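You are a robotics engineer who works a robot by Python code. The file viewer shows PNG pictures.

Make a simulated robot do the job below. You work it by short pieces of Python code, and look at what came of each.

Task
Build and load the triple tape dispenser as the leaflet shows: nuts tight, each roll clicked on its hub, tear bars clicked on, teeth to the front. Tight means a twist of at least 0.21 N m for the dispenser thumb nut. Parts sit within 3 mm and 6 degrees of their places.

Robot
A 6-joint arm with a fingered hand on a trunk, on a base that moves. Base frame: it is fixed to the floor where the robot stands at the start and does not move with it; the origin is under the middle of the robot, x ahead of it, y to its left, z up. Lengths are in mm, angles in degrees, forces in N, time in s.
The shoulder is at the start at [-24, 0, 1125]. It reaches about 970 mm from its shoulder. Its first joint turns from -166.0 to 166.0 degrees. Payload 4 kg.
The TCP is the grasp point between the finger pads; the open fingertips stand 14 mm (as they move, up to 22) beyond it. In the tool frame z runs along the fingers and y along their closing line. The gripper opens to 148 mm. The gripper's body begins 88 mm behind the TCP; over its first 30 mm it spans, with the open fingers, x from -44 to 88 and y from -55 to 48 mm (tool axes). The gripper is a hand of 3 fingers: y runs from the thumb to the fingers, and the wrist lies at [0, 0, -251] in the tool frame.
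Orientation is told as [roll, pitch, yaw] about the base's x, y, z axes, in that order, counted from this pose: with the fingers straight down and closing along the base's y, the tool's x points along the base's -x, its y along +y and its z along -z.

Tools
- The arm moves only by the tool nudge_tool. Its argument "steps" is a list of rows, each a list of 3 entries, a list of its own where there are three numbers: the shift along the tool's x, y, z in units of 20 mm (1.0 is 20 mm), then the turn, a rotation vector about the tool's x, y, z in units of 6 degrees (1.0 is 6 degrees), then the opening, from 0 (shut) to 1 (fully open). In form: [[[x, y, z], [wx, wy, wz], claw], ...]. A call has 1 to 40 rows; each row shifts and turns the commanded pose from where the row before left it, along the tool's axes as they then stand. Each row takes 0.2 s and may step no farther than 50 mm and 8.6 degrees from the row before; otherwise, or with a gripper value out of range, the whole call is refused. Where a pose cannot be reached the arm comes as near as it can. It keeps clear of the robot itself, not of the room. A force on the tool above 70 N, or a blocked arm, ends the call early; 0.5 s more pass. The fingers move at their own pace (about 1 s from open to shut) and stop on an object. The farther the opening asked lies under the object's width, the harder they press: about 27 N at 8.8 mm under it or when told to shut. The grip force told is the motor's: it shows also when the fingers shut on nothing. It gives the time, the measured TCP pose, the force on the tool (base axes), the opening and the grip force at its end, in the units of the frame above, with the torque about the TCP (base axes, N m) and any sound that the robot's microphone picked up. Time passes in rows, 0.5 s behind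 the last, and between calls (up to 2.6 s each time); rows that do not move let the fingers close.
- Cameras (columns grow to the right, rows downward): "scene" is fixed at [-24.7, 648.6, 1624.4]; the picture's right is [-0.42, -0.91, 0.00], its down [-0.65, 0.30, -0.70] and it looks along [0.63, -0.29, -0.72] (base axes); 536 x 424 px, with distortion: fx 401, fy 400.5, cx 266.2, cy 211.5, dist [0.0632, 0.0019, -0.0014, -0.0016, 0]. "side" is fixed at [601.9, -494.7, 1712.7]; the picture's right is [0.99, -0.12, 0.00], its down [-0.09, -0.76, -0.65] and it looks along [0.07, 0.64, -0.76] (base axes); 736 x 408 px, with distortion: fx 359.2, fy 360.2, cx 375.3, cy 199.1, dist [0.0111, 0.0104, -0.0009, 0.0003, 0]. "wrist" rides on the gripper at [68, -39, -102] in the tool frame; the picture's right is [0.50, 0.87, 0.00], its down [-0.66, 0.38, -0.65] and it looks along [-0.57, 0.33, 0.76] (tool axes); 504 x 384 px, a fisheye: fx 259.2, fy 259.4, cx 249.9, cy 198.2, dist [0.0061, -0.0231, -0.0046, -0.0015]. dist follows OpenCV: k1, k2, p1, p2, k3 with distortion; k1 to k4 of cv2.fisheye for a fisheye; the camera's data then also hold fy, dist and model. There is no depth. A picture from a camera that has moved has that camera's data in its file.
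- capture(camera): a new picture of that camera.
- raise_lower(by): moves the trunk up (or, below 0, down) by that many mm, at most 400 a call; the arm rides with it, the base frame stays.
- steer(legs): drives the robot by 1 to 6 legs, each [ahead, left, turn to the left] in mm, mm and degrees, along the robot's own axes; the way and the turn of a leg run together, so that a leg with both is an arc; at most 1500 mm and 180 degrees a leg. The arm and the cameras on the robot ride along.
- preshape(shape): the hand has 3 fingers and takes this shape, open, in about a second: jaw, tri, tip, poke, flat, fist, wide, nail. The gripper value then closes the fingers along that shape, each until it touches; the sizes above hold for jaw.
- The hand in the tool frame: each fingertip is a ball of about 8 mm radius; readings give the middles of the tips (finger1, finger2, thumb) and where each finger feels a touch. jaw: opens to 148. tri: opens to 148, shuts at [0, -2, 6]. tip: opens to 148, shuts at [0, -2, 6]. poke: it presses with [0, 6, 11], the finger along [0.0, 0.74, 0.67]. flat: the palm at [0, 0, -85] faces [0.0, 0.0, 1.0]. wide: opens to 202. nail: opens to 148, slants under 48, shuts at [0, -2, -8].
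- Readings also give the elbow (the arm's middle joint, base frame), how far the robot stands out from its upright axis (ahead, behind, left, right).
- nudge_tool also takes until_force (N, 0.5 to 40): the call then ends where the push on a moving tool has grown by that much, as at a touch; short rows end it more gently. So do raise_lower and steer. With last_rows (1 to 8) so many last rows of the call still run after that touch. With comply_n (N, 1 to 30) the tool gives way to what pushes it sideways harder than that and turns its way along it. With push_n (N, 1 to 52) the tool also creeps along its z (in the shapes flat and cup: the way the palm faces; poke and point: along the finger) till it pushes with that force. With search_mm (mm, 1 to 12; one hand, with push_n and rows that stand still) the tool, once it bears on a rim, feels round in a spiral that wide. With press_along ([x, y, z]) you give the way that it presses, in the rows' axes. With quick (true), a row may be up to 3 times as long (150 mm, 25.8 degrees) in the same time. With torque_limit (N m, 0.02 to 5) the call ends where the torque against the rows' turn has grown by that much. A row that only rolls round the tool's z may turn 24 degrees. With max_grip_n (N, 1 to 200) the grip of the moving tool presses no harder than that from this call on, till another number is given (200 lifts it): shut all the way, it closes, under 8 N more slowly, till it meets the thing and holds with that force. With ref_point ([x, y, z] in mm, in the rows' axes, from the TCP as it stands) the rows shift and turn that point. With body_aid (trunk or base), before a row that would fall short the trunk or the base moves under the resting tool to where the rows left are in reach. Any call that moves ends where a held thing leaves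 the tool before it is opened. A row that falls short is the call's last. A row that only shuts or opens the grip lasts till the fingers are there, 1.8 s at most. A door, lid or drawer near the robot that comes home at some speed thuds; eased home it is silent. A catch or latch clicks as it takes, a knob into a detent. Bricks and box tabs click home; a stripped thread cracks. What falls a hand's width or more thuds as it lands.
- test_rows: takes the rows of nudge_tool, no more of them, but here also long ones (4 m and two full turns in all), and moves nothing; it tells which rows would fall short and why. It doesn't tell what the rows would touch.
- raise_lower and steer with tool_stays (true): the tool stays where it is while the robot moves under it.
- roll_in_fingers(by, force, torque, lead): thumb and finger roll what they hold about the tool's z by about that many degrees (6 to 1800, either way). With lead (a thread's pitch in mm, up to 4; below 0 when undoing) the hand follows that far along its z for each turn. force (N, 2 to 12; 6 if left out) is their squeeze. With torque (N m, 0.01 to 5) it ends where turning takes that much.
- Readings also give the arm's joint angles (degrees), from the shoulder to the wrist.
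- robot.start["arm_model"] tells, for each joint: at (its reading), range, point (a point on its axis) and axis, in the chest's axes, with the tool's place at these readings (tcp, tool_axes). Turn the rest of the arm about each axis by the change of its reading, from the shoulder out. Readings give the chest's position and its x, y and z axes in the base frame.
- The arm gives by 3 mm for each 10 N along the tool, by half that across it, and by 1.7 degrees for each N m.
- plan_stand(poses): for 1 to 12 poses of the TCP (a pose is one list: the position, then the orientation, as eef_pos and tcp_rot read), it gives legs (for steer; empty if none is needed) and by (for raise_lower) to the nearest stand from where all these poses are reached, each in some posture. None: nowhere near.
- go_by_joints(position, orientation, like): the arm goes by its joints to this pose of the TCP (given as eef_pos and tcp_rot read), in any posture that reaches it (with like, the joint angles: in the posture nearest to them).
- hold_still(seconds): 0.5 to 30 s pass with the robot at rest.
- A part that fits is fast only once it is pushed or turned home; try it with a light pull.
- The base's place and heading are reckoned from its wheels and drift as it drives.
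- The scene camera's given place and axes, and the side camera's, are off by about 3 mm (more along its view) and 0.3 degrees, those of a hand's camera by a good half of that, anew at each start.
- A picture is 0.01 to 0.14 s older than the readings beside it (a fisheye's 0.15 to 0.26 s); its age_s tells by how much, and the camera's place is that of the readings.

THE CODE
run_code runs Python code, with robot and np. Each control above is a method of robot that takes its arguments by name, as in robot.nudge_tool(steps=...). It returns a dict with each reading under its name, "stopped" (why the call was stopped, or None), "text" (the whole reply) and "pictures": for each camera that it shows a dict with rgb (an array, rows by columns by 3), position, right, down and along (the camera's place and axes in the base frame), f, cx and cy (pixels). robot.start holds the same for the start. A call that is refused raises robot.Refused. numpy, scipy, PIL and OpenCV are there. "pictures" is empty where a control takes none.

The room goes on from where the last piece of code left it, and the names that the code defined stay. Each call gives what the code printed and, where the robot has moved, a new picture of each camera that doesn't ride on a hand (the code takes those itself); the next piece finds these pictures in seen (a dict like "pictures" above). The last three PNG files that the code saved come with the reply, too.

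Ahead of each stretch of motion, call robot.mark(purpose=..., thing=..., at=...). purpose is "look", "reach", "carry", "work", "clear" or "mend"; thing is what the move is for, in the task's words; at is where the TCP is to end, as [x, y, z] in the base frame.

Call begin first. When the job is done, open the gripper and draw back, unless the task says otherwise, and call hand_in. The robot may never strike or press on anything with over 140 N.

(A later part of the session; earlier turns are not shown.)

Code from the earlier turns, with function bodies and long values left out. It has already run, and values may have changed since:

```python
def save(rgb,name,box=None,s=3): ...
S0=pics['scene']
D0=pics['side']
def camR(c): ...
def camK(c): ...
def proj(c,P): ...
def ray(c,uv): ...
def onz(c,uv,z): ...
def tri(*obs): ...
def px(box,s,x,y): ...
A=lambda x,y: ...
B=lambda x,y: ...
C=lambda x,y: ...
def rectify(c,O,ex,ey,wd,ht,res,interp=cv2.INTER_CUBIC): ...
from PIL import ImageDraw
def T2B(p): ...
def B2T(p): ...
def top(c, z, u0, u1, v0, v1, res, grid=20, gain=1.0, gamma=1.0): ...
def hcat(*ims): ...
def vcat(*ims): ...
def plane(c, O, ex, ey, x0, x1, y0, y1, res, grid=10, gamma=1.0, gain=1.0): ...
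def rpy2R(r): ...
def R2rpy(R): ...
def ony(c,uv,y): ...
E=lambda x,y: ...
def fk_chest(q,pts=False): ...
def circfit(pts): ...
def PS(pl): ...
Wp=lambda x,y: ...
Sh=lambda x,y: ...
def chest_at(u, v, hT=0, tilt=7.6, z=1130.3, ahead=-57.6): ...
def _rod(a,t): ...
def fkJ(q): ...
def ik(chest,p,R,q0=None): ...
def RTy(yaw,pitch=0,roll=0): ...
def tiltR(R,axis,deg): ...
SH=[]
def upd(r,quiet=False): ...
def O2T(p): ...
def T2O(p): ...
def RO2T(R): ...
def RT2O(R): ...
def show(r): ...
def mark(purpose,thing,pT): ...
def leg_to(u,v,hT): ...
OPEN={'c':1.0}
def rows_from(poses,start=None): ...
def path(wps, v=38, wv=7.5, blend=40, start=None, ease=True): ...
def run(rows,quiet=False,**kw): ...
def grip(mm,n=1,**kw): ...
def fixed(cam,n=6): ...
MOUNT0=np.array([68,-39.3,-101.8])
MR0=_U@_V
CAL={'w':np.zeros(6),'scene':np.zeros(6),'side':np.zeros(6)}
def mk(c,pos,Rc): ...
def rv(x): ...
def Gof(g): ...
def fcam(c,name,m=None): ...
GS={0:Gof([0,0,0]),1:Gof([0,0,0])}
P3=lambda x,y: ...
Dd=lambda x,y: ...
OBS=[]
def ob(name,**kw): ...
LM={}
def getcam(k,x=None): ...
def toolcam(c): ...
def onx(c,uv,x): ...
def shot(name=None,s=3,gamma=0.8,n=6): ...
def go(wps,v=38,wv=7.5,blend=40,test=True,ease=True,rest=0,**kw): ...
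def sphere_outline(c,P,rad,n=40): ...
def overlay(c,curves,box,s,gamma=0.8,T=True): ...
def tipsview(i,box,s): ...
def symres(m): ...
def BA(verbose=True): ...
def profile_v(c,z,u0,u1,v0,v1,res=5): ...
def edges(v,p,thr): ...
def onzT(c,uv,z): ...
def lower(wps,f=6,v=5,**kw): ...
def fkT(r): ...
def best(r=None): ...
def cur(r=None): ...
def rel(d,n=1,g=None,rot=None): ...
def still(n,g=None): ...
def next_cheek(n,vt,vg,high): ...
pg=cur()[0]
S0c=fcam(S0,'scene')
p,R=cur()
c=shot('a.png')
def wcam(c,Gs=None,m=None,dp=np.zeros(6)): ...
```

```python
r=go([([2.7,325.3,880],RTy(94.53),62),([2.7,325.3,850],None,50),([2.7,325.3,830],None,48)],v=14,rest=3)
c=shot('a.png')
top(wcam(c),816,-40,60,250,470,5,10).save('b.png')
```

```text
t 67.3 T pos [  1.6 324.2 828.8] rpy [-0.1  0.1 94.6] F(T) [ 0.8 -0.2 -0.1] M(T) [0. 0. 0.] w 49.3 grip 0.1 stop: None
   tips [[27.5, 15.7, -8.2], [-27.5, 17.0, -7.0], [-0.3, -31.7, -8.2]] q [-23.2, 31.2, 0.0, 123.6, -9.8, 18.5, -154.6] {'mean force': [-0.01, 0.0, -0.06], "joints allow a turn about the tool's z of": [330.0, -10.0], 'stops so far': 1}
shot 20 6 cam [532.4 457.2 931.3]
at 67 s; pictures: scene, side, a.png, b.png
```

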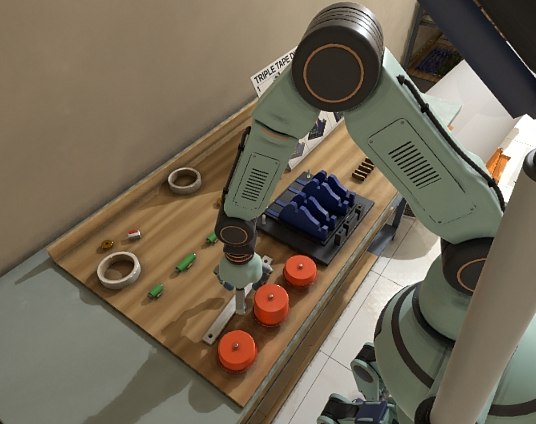

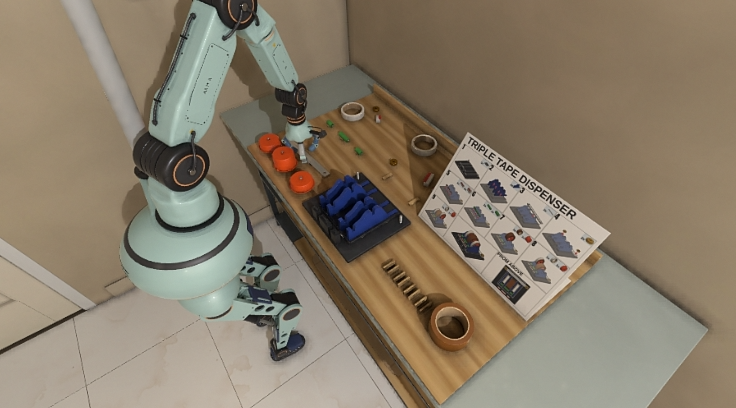

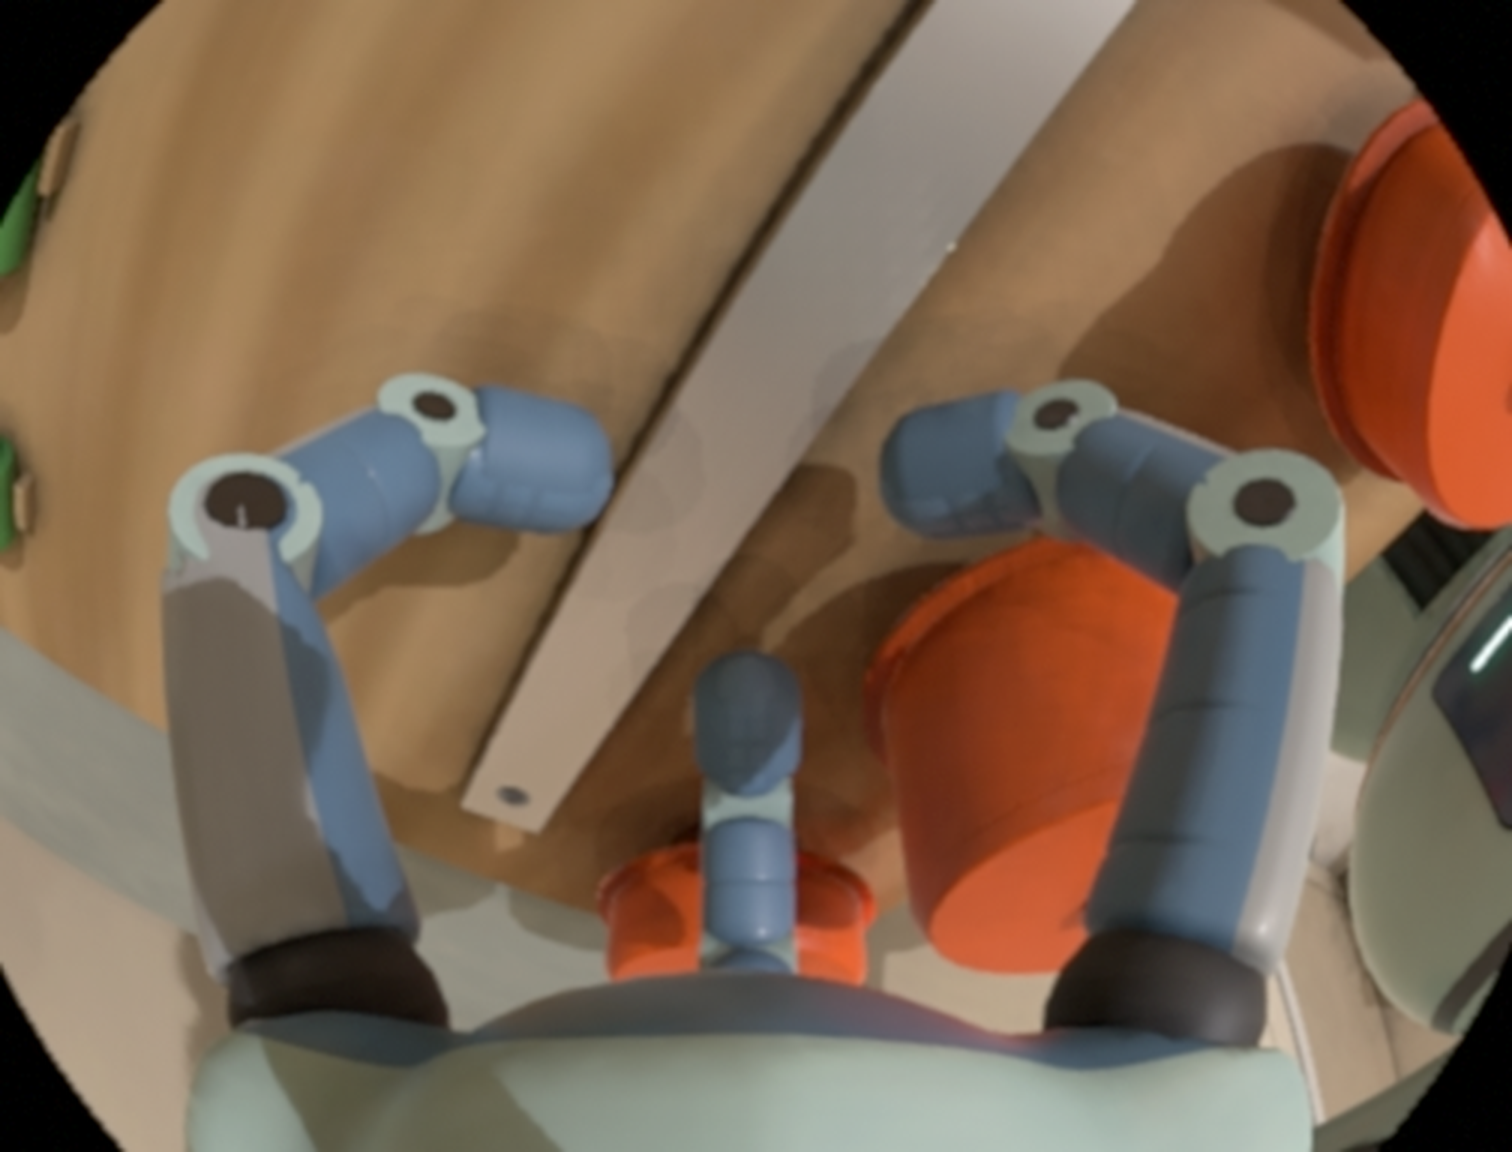

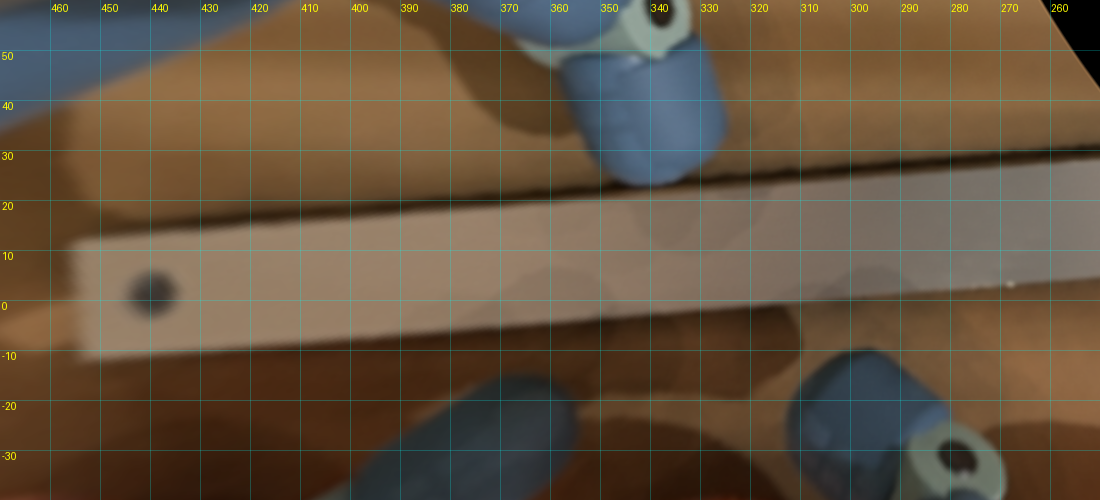

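```python
r=run(rel([0.8,0.8,-12],2)+still(4),push_n=3)
r=run(still(5,g=0),push_n=3,max_grip_n=12)
c=shot('a.png')
```

```text
t 68.8 T pos [  2.7 325.  812.1] rpy [ 0.   0.1 94.6] F(T) [-0.1  0.8 -0.6] M(T) [ 0.   -0.01 -0.01] w 49.4 grip 0.0 stop: None
   tips [[27.5, 15.7, -8.2], [-27.5, 17.0, -7.0], [-0.3, -31.7, -8.2]] q [-23.1, 33.8, 0.0, 122.9, -10.9, 16.5, -153.6] {'mean force': [0.0, 0.26, -0.14], "joints allow a turn about the tool's z of": [320.0, -20.0], 'stops so far': 1}
t 71.8 T pos [  1.6 325.4 812.8] rpy [-0.2  0.1 94.6] F(T) [-2.4 -0.4  3. ] M(T) [ 0.04 -0.07  0.02] w 23.0 grip 12.3 stop: None
   tips [[10.9, 9.6, -10.1], [-10.0, 9.5, -10.0], [0.9, -25.3, -7.7]] q [-23.2, 33.7, 0.0, 123.1, -11.1, 16.3, -153.2] {'mean force': [-0.63, -0.81, 3.62], 'touch': [[8.7, 3.7, -3.5], [-8.1, 3.3, -3.2], [0.4, -19.4, -2.6]], "joints allow a turn about the tool's z of": [320.0, -20.0], 'stops so far': 1}
shot 21 6 cam [530.8 457.  914.1]
at 72 s; pictures: scene, side, a.png
```

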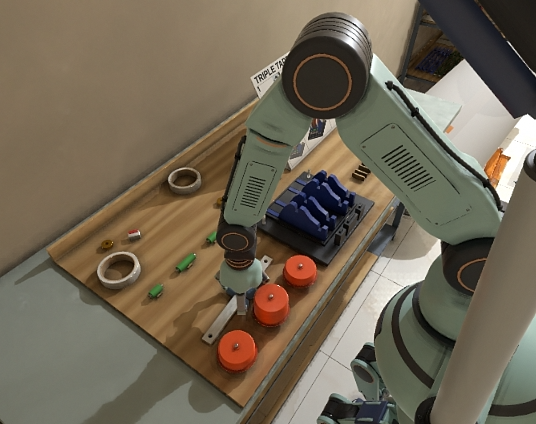

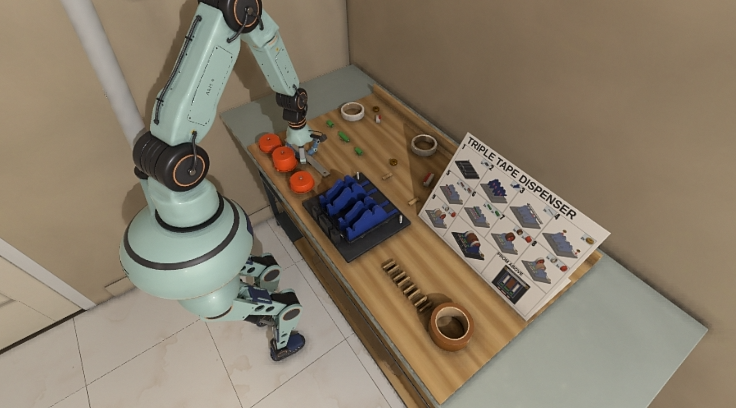

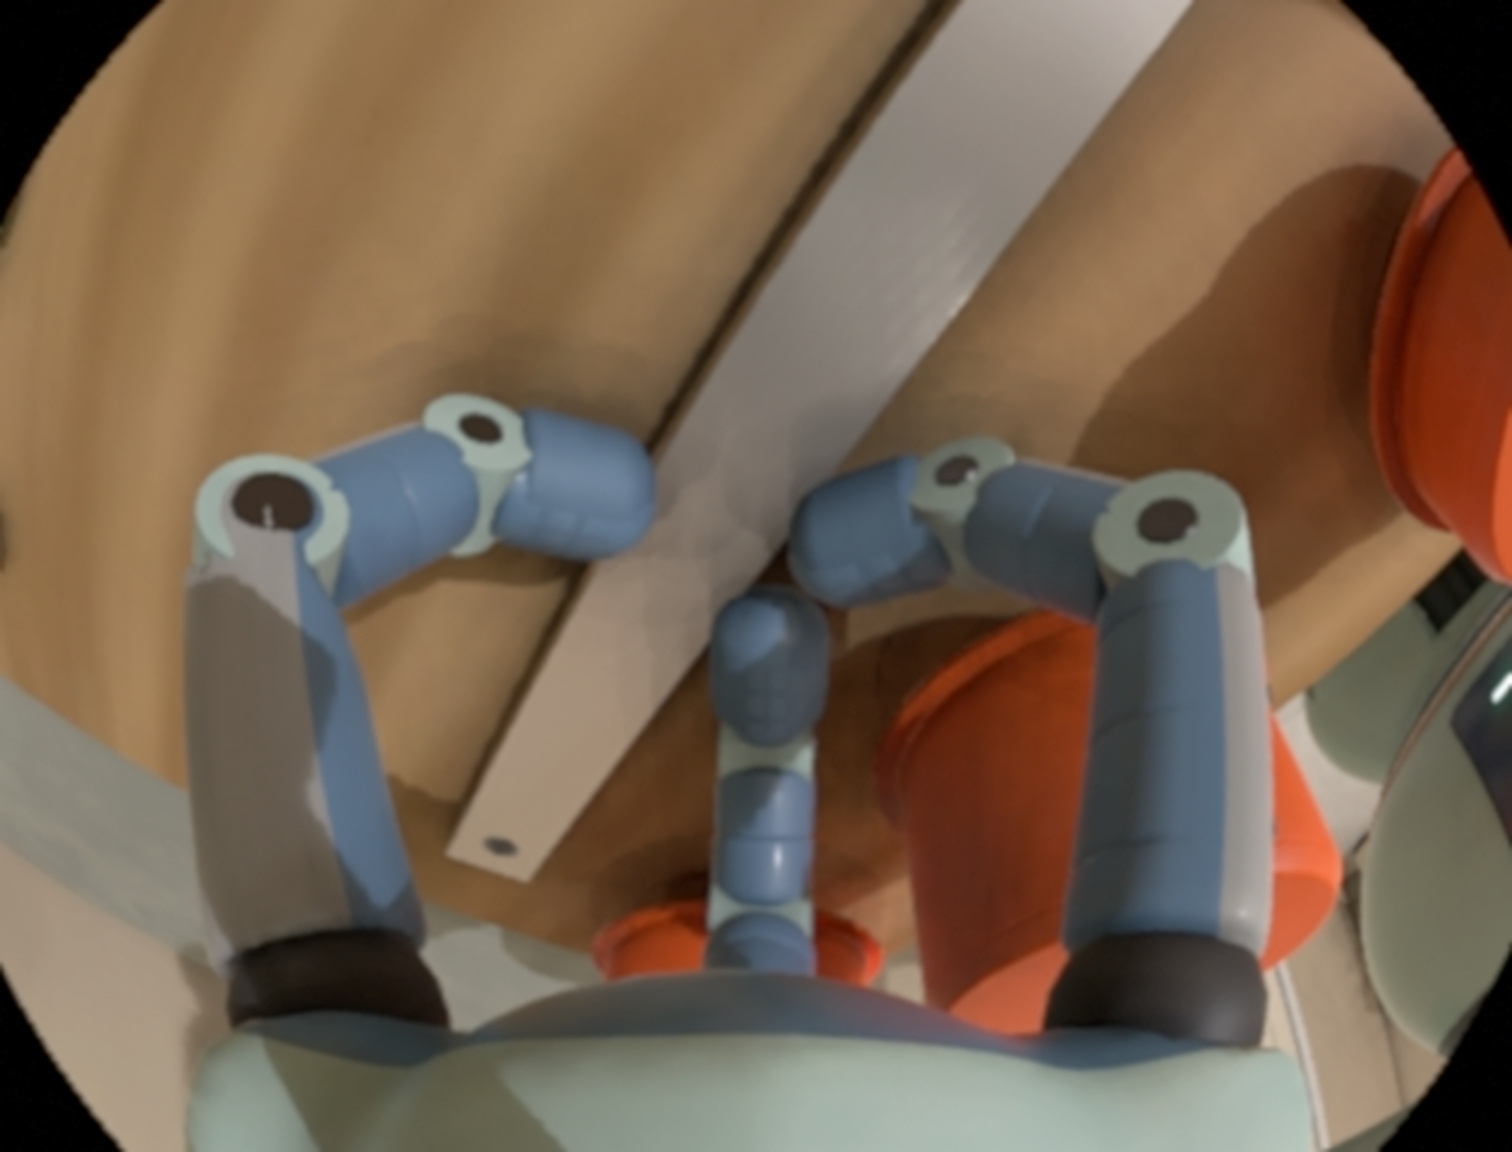

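```python
mark('mend','clamp bar',[2.7,325.3,809])
r=run(still(2,g=46),quiet=True)
r=run(still(8),push_n=4)
```

```text
t 75.1 T pos [  2.2 325.  808.4] rpy [-0.1  0.1 94.6] F(T) [-0.2  0.1  5.3] M(T) [-0.03  0.04  0.02] w 47.6 grip 0.1 stop: None
   tips [[26.6, 15.1, -8.3], [-26.0, 16.0, -7.6], [0.7, -31.1, -7.9]] q [-23.1, 34.4, 0.0, 122.9, -11.1, 16.0, -153.2] {'mean force': [-0.17, -0.07, 3.04], 'touch': [[22.9, 12.4, 0.3], [-22.1, 12.9, -0.7], [-0.4, -28.5, 0.1]], "joints allow a turn about the tool's z of": [320.0, -20.0], 'stops so far': 1}
at 75 s; pictures: scene, side
```

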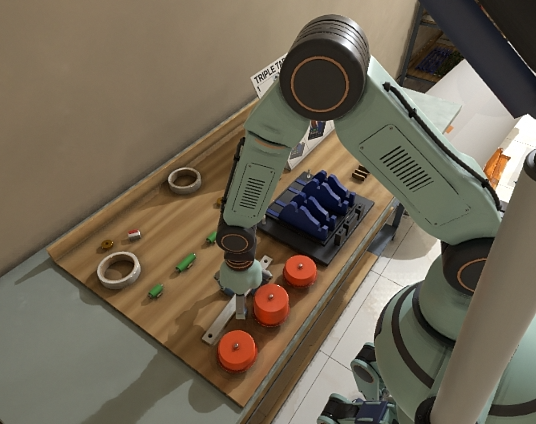

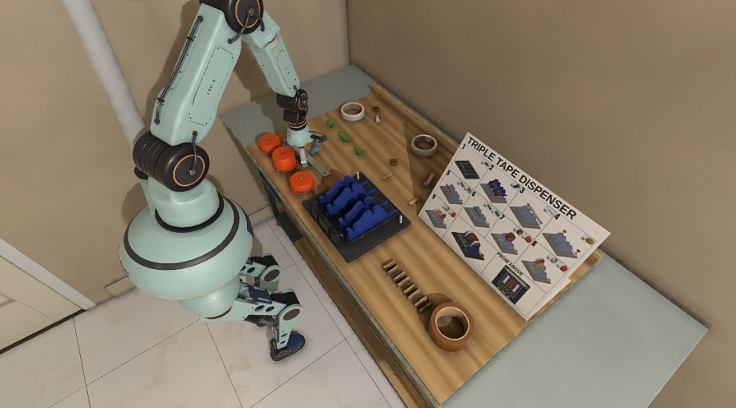

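```python
mark('reach','clamp bar',[2.7,325.3,808.5])
r=run(still(2,g=0),push_n=3,max_grip_n=14)
c=shot('a.png')
```

```text
t 76.0 T pos [  2.  325.3 808.9] rpy [ 0.   0.1 94.6] F(T) [-1.6 -0.6  3.4] M(T) [ 0.01 -0.    0.02] w 34.9 grip 0.1 stop: None
   tips [[21.2, 11.3, -7.4], [-19.9, 11.7, -8.0], [0.1, -26.2, -7.7]] q [-23.2, 34.3, 0.0, 122.9, -11.3, 16.1, -153.1] {'mean force': [-0.1, -1.54, 4.28], 'touch': [[16.8, 9.0, -1.1], [-17.0, 7.4, -2.8], None], "joints allow a turn about the tool's z of": [320.0, -20.0], 'stops so far': 1}
shot 22 6 cam [531.8 456.6 911.9]
at 76 s; pictures: scene, side, a.png
```

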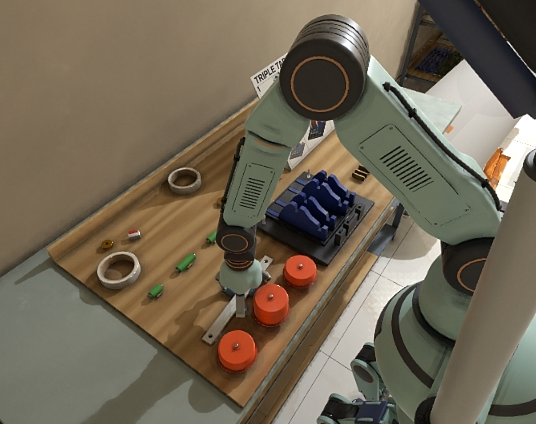

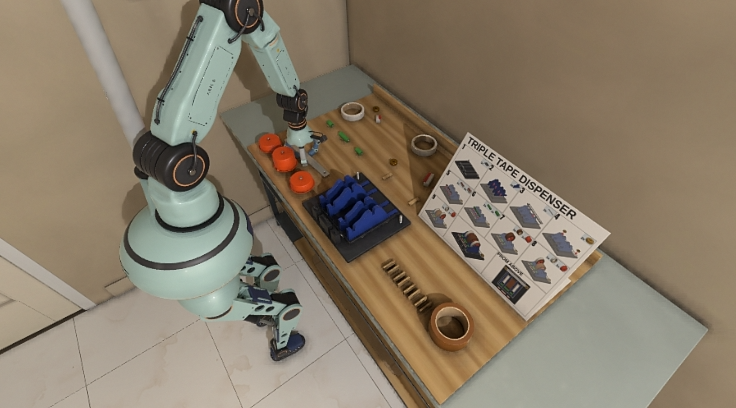

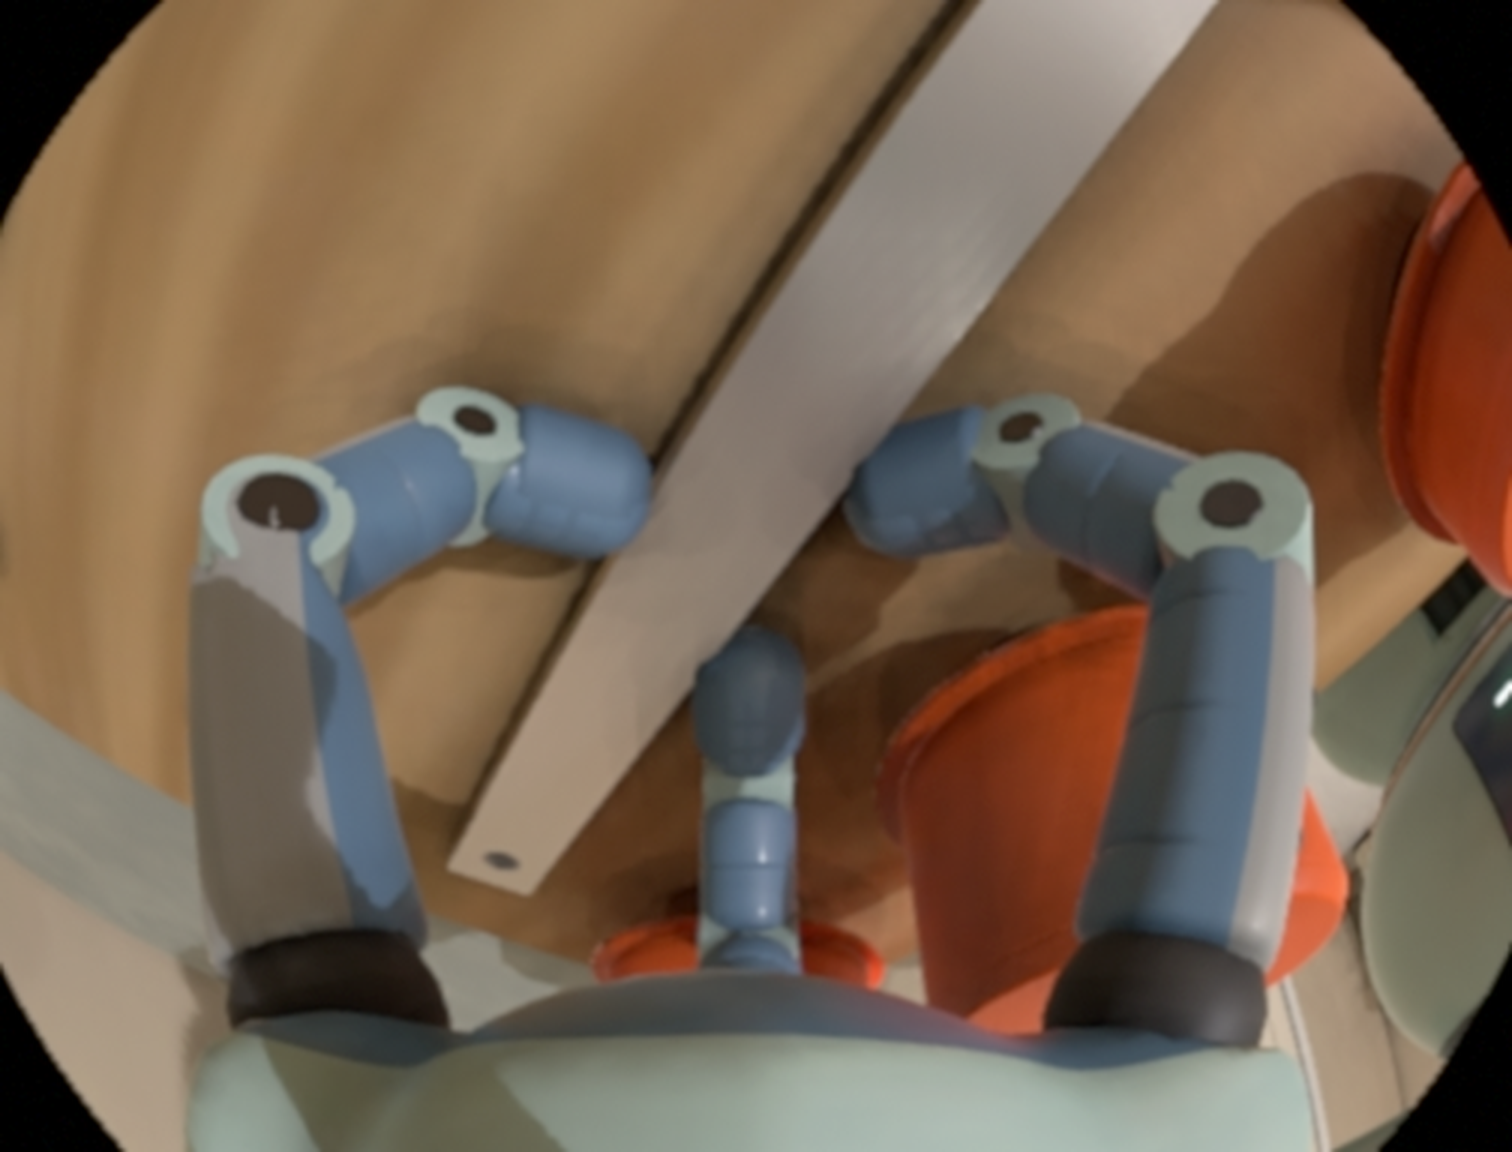

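```python
r=run(still(4,g=0),push_n=3)
if r['finger_force']>10:
    mark('carry','clamp bar',[99,0,835])
    r=run(rel([0,0,24],3)+still(2))
c=shot('a.png')
```

```text
t 77.3 T pos [  2.7 325.1 809. ] rpy [-0.1  0.1 94.5] F(T) [-0.3 -0.7  3.3] M(T) [0.01 0.   0.04] w 24.3 grip 13.9 stop: None
   tips [[8.2, 9.9, -11.5], [-12.4, 9.9, -11.1], [-0.4, -24.1, -8.1]] q [-23.1, 34.3, 0.0, 122.9, -11.1, 16.0, -153.4] {'mean force': [0.21, -1.76, 2.36], 'touch': [[6.7, 3.5, -4.5], [-9.2, 4.2, -5.4], [0.6, -19.9, -8.2]], "joints allow a turn about the tool's z of": [320.0, -20.0], 'stops so far': 1}
t 78.5 T pos [  2.3 325.4 831.9] rpy [-0.1  0.3 94.5] F(T) [-0.6 -0.2 -2.1] M(T) [ 0.01 -0.    0.  ] w 21.5 grip 14.2 stop: None
   tips [[7.1, 9.5, -11.3], [-10.4, 10.2, -10.6], [-0.4, -24.1, -8.1]] q [-23.3, 30.8, 0.0, 123.5, -9.6, 18.9, -154.8] {'mean force': [0.31, 0.17, -0.86], 'touch': [[4.9, 4.1, -3.9], [-7.0, 3.4, -4.1], [-1.0, -20.2, -5.6]], "joints allow a turn about the tool's z of": [330.0, -10.0], 'stops so far': 1}
shot 23 6 cam [531.4 456.7 933.9]
at 79 s; pictures: scene, side, a.png
```

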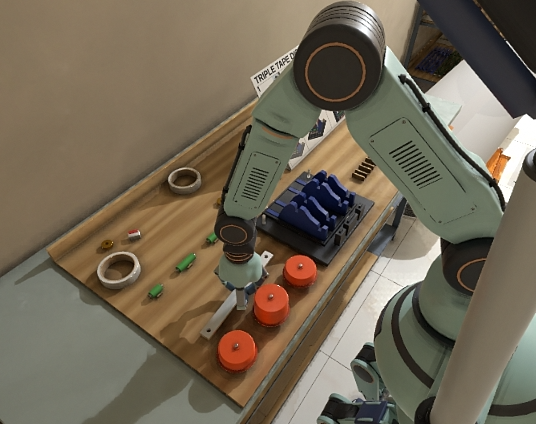

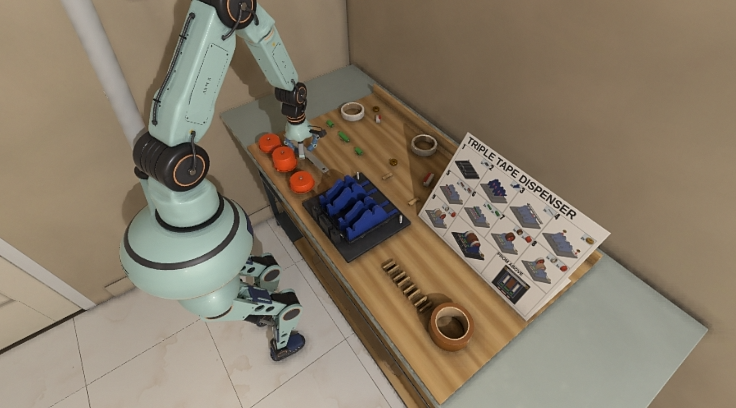

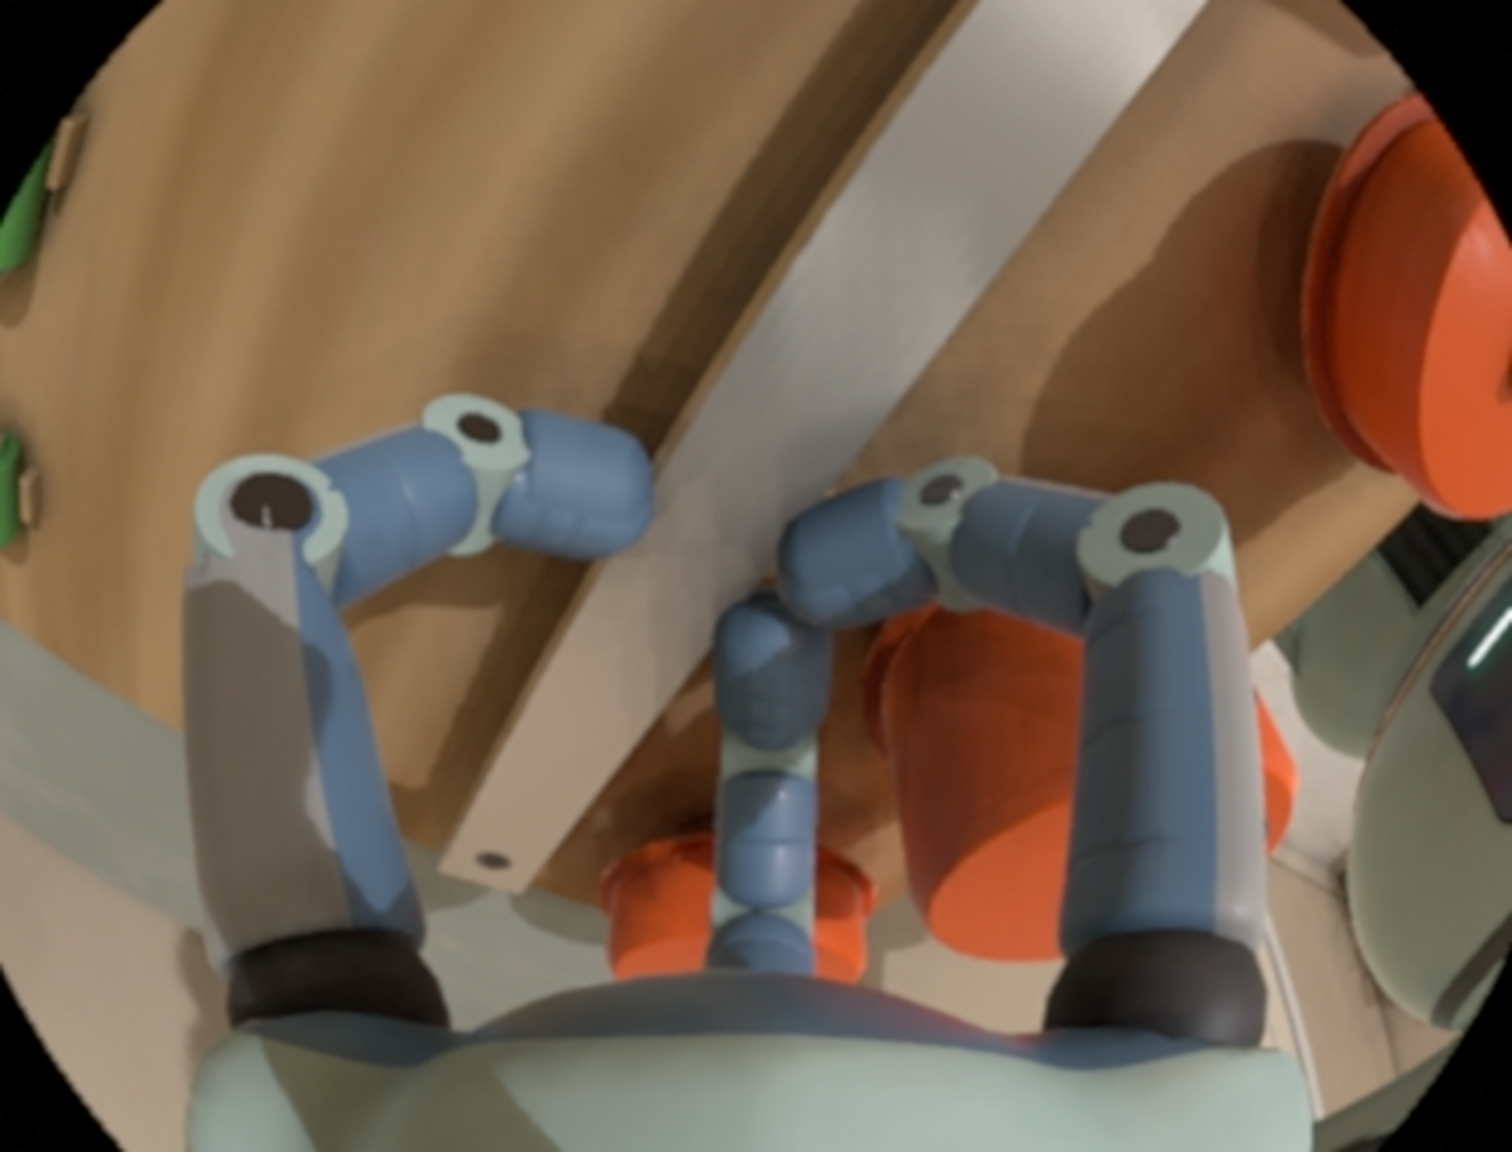

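```python
p,R=cur()
r=go([(p+[25,0,25],RTy(94.5)),([110,305,862],RTy(60)),([130,290,862],RTy(0)),([135,270,865],RTy(-60)),([135,200,872],RTy(-90.2)),([130,20,872],None),([100,-0.5,864],None)],v=30,wv=7.5,blend=25,rest=3,max_grip_n=11)
c=shot('a.png')
save(fixed('scene')['rgb'],'b.png',(230,130,380,260),8)
```

```text
t 86.2 T pos [100.7  -1.  863. ] rpy [ -0.3   0.4 -90.1] F(T) [-0.1 -0.6 -1.7] M(T) [ 0.01 -0.    0.  ] w 23.3 grip 11.2 stop: None
   tips [[8.1, 9.6, -10.9], [-10.5, 10.5, -10.6], [0.8, -26.1, -8.1]] q [18.6, 35.6, 0.0, 102.0, 4.6, 35.7, -24.5] {'mean force': [0.12, -0.32, -1.37], 'touch': [[5.5, 4.2, -3.8], [-7.3, 3.4, -4.2], [-1.3, -20.0, -6.3]], "joints allow a turn about the tool's z of": [190.0, -140.0], 'stops so far': 1}
shot 24 6 cam [643.8 297.4 966.6]
at 86 s; pictures: scene, side, a.png, b.png
```

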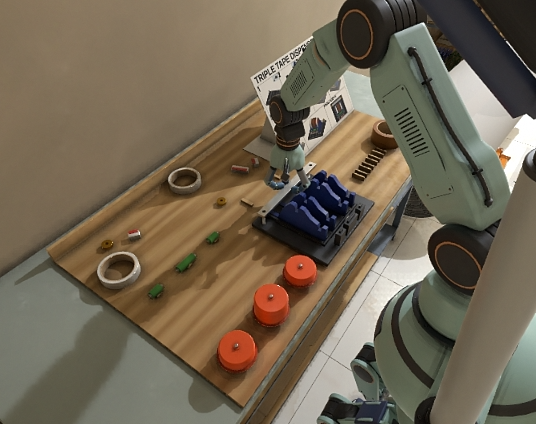

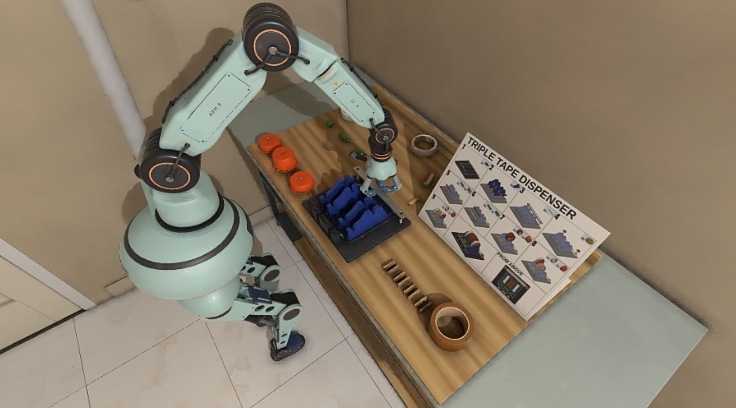

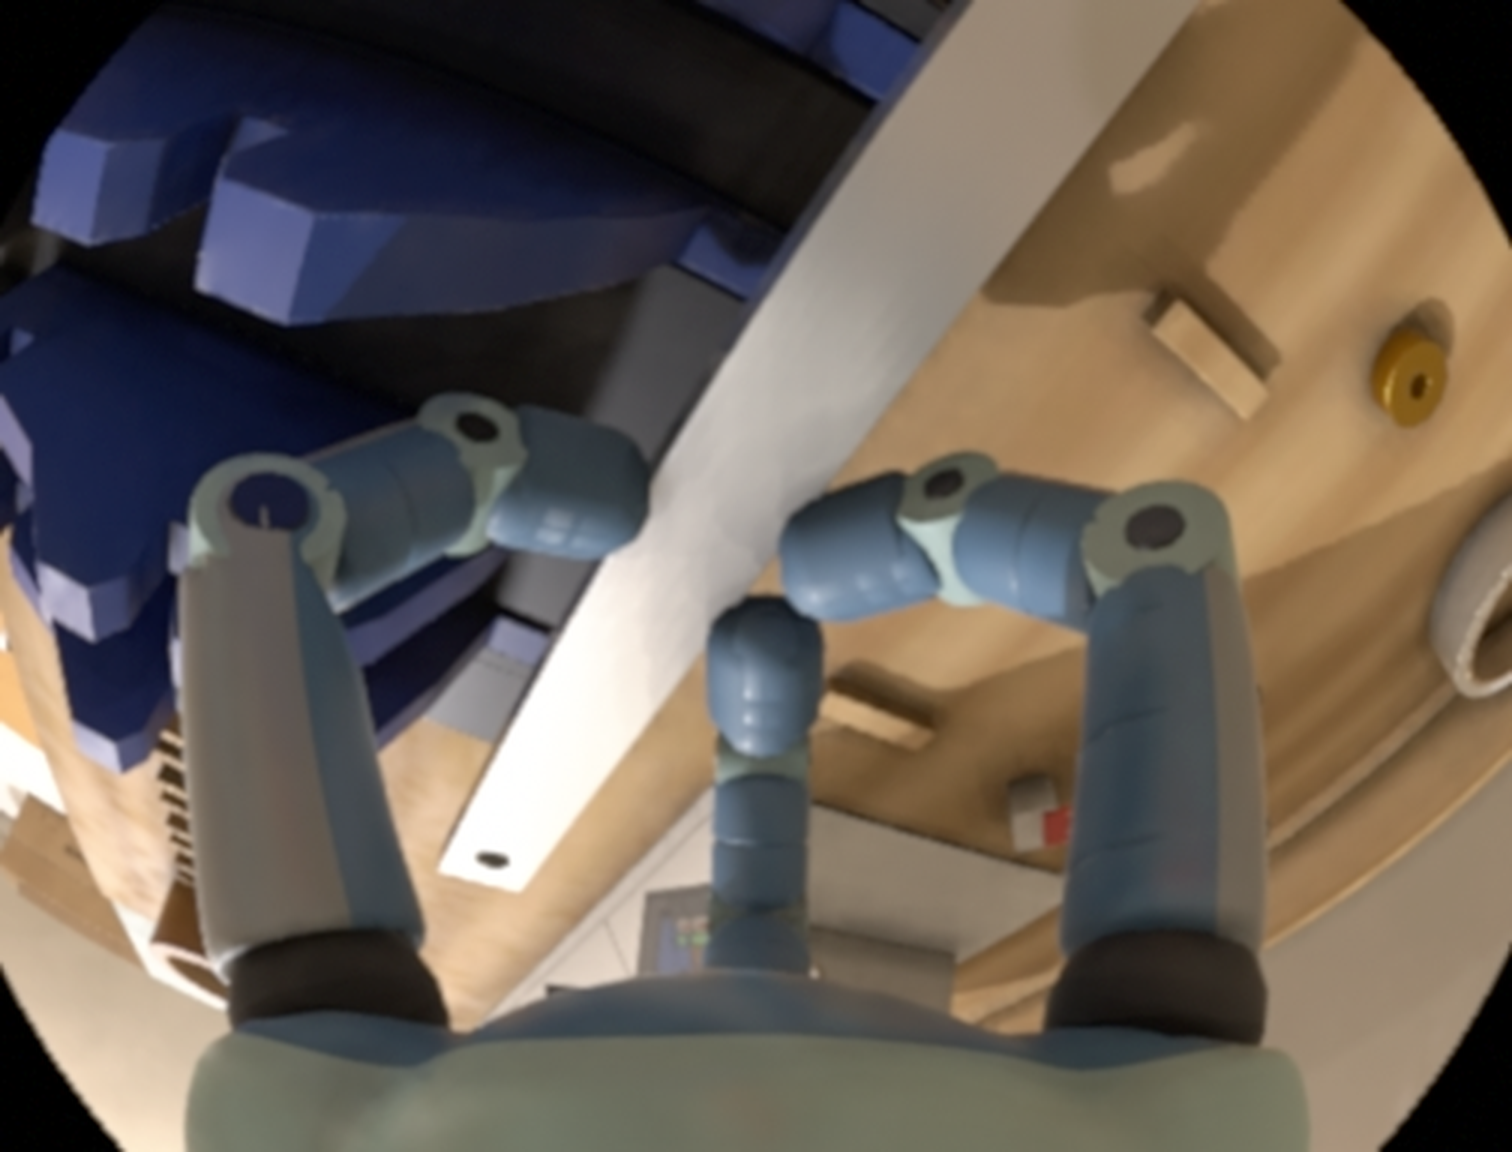

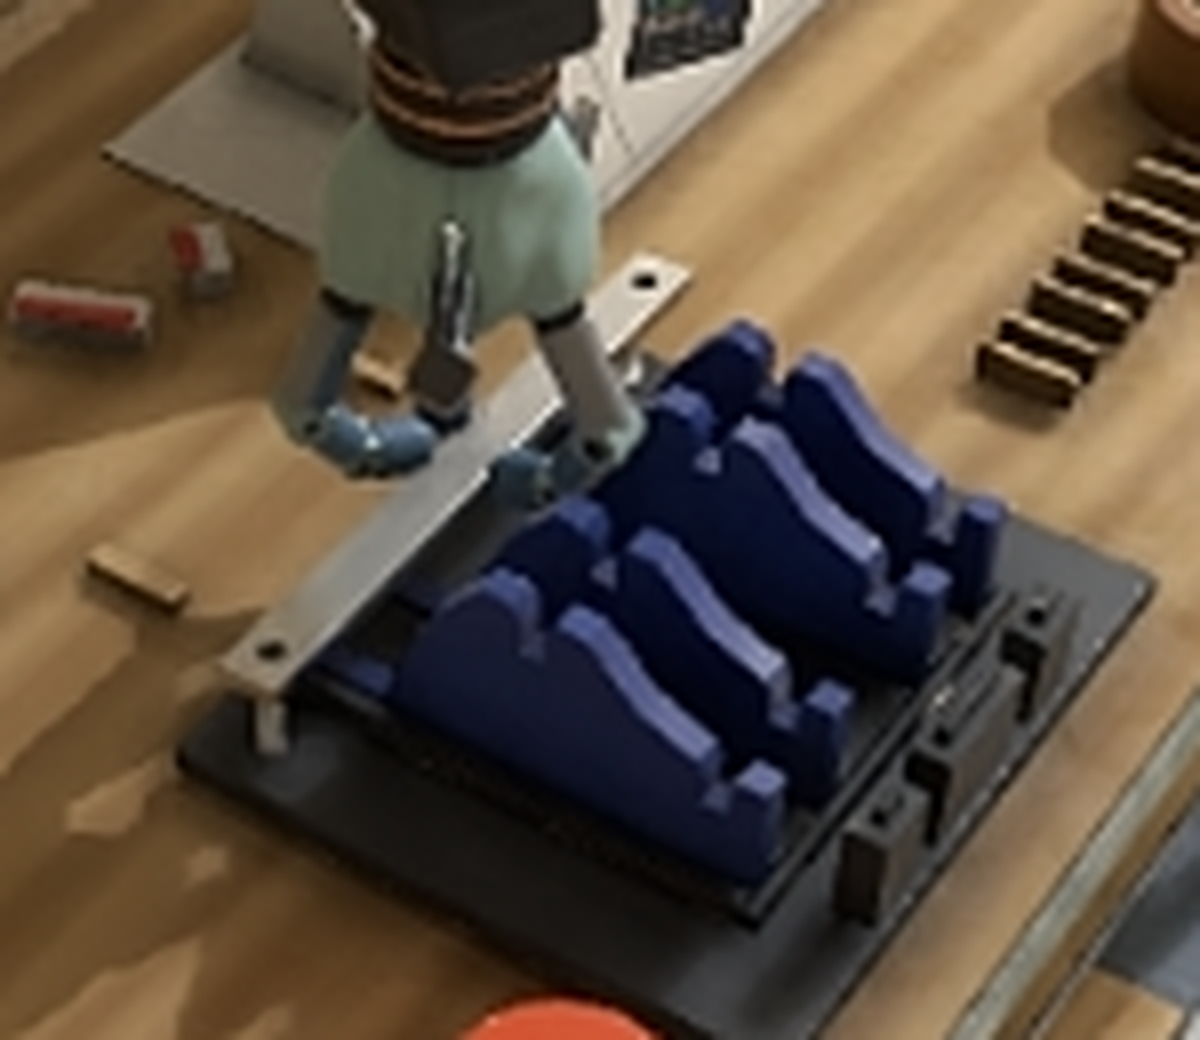

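```python
Sx=fixed('scene',10);Dx=fixed('side',10);Sc=fcam(Sx,'scene');Dc=fcam(Dx,'side')
def zoomat(c,pT,half=12,s=16,gamma=0.8,marks=()):
    uv=proj(c,T2B(pT));x,y=int(round(uv[0])),int(round(uv[1]));box=(x-half,y-half,x+half,y+half)
    im=overlay(c,[[pT]]+list(marks),box,s,gamma);ImageDraw.Draw(im).text((2,2),str(box[:2]),fill=(255,255,0));return im
def blob(c,uv,rad=2.5,sign=-1):
    g=np.asarray(c['rgb']).astype(float).mean(2);uv=np.array(uv,float)
    for _ in range(8):
        Y,X=np.mgrid[:g.shape[0],:g.shape[1]];d=np.hypot(X-uv[0],Y-uv[1]);ring=(d>rad)&(d<rad+1.0);w_=np.clip(sign*(g-np.median(g[ring])),0,None)*(d<=rad)
        uv=np.array([(w_*X).sum(),(w_*Y).sum()])/w_.sum()
    return uv
sl,sr=B2T(LM['studLt']),B2T(LM['studRt'])
vcat(hcat(zoomat(Sc,[93,114,870]),zoomat(Sc,[93,-116,870]),zoomat(Dc,[93,114,870]),zoomat(Dc,[93,-116,870])),
     hcat(*[zoomat(cc,s_,marks=[[s_*[1,1,0]+[0,0,820]]]) for cc in (fcam(S0,'scene'),fcam(D0,'side')) for s_ in (sl,sr)])).save('a.png')
c24=wcam(SH[24]);top(c24,870,60,130,-150,100,6,10).save('b.png')
print(onzT(c24,P3(492,860),870),onzT(c24,P3(492,860),871))
```

```text
[  90.61 -117.01  870.  ] [  90.32 -115.11  871.  ]
at 86 s; pictures: a.png, b.png
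```

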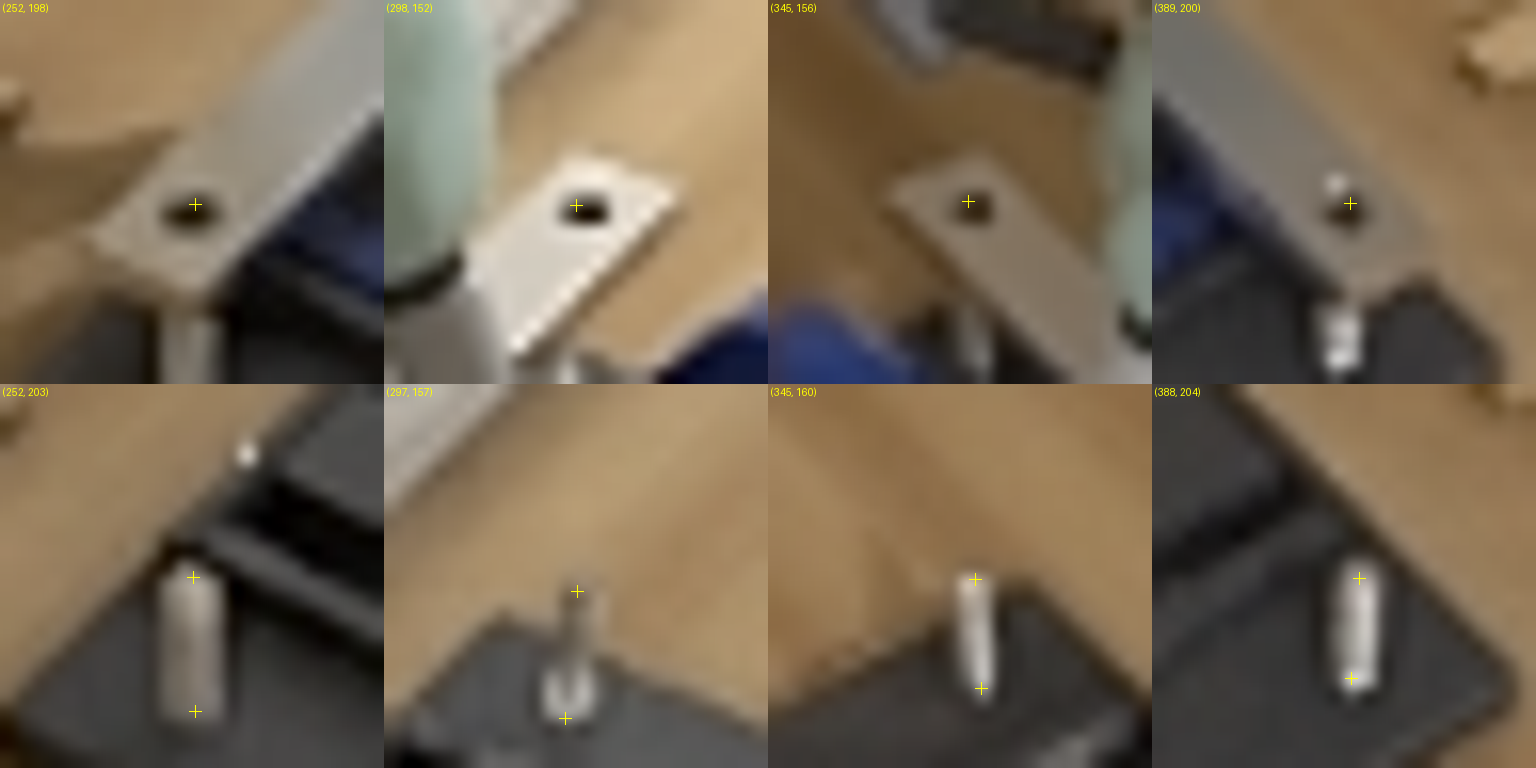

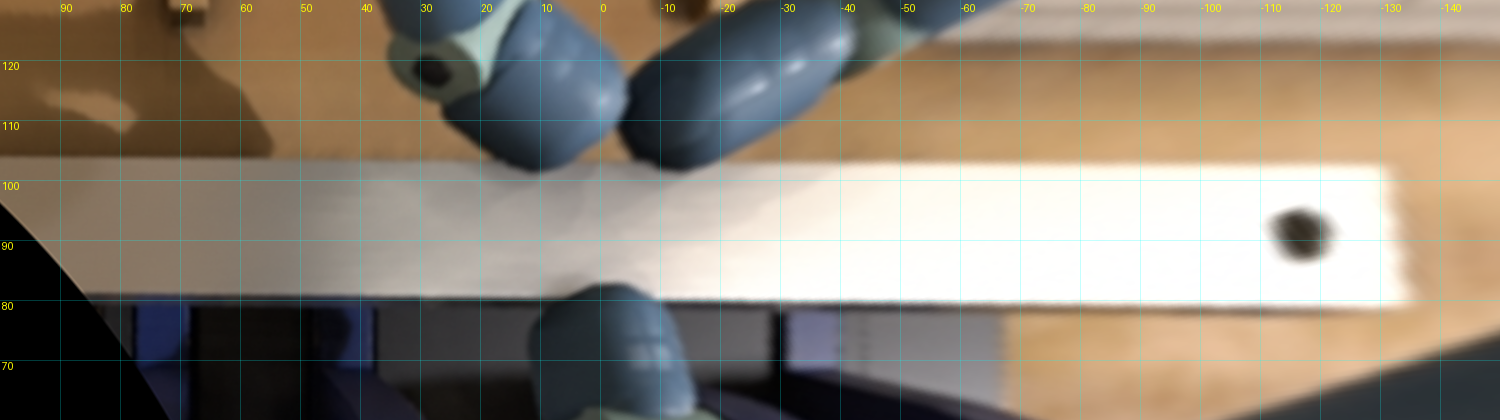

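```python
hl,e=tri((Sc,px((252,198),16,191,214)),(Dc,px((345,156),16,203,208)));print(B2T(hl),e)
hr,e=tri((Sc,px((298,152),16,200,211)),(Dc,px((389,200),16,195,208)));print(B2T(hr),e)
hr,e=tri((Sc,px((298,152),16,200,211)),(Dc,px((389,200),16,195,208)),(c24,P3(492,860)));print(B2T(hr),e)
for a,b in [(((252,203),192,193),((345,160),207,195)),(((252,203),192,330),((345,160),214,308)),(((297,157),197,208),((388,204),205,194)),(((297,157),185,325),((388,204),202,295))]:
    print(B2T(tri((Sc,px(a[0],16,*a[1:])),(Dc,px(b[0],16,*b[1:])))[0]))
print(sl,sr)
ob('nut1',w24=P3(1418,384))
print(proj(c24,LM['nut1'])*3+1.5)
```

```text
[ 93.71 114.28 867.61] [array([0., 0.]), array([ 0., -0.])]
[  91.68 -116.21  869.47] [array([-0.1, -0.1]), array([-0.1,  0.1])]
[  91.15 -116.32  870.01] [array([ 0.1, -0.2]), array([-0.2,  0.1]), array([ 0.9, -0.1])]
[ 93.83 113.86 853.03]
[ 94.07 113.72 818.93]
[  92.98 -114.46  851.6 ]
[  93.48 -115.87  821.37]
[ 93.75 113.62 852.89] [  93.6  -114.67  851.26]
[1416.69  387.68]
at 86 s; pictures: none, as the robot has not moved
```

```python
OBS.pop()
def about(c_,rotv,shift):
    p,R=cur();Q=rv(np.array(rotv,float));return np.array(c_)+Q@(p-np.array(c_))+shift,Q@R
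q,Rq=about([92.4,-1,866],[0.4,-4,0.4],np.array([1.2,0.3,-3]))
r=lower([(q,Rq),(q+[0,0,-13],Rq)],f=3,v=3)
c=shot('a.png')
save(fixed('scene')['rgb'],'b.png',(230,130,380,260),8)
```

```text
t 87.8 T pos [101.1  -0.2 846.7] rpy [  3.8   0.8 -90.1] F(T) [ 0.4 -0.1 -2.2] M(T) [-0.01  0.    0.04] w 23.3 grip 11.1 stop: None
   tips [[8.1, 9.6, -10.9], [-11.1, 10.0, -12.1], [-0.5, -24.9, -8.9]] q [19.2, 36.1, 0.0, 105.4, 9.5, 28.3, -29.5] {'touch': [[5.9, 3.3, -4.0], [-8.5, 3.6, -4.6], [-0.2, -19.7, -6.6]], "joints allow a turn about the tool's z of": [200.0, -140.0], 'stops so far': 1}
shot 25 6 cam [637.1 294.8 946.5]
at 88 s; pictures: scene, side, a.png, b.png
```

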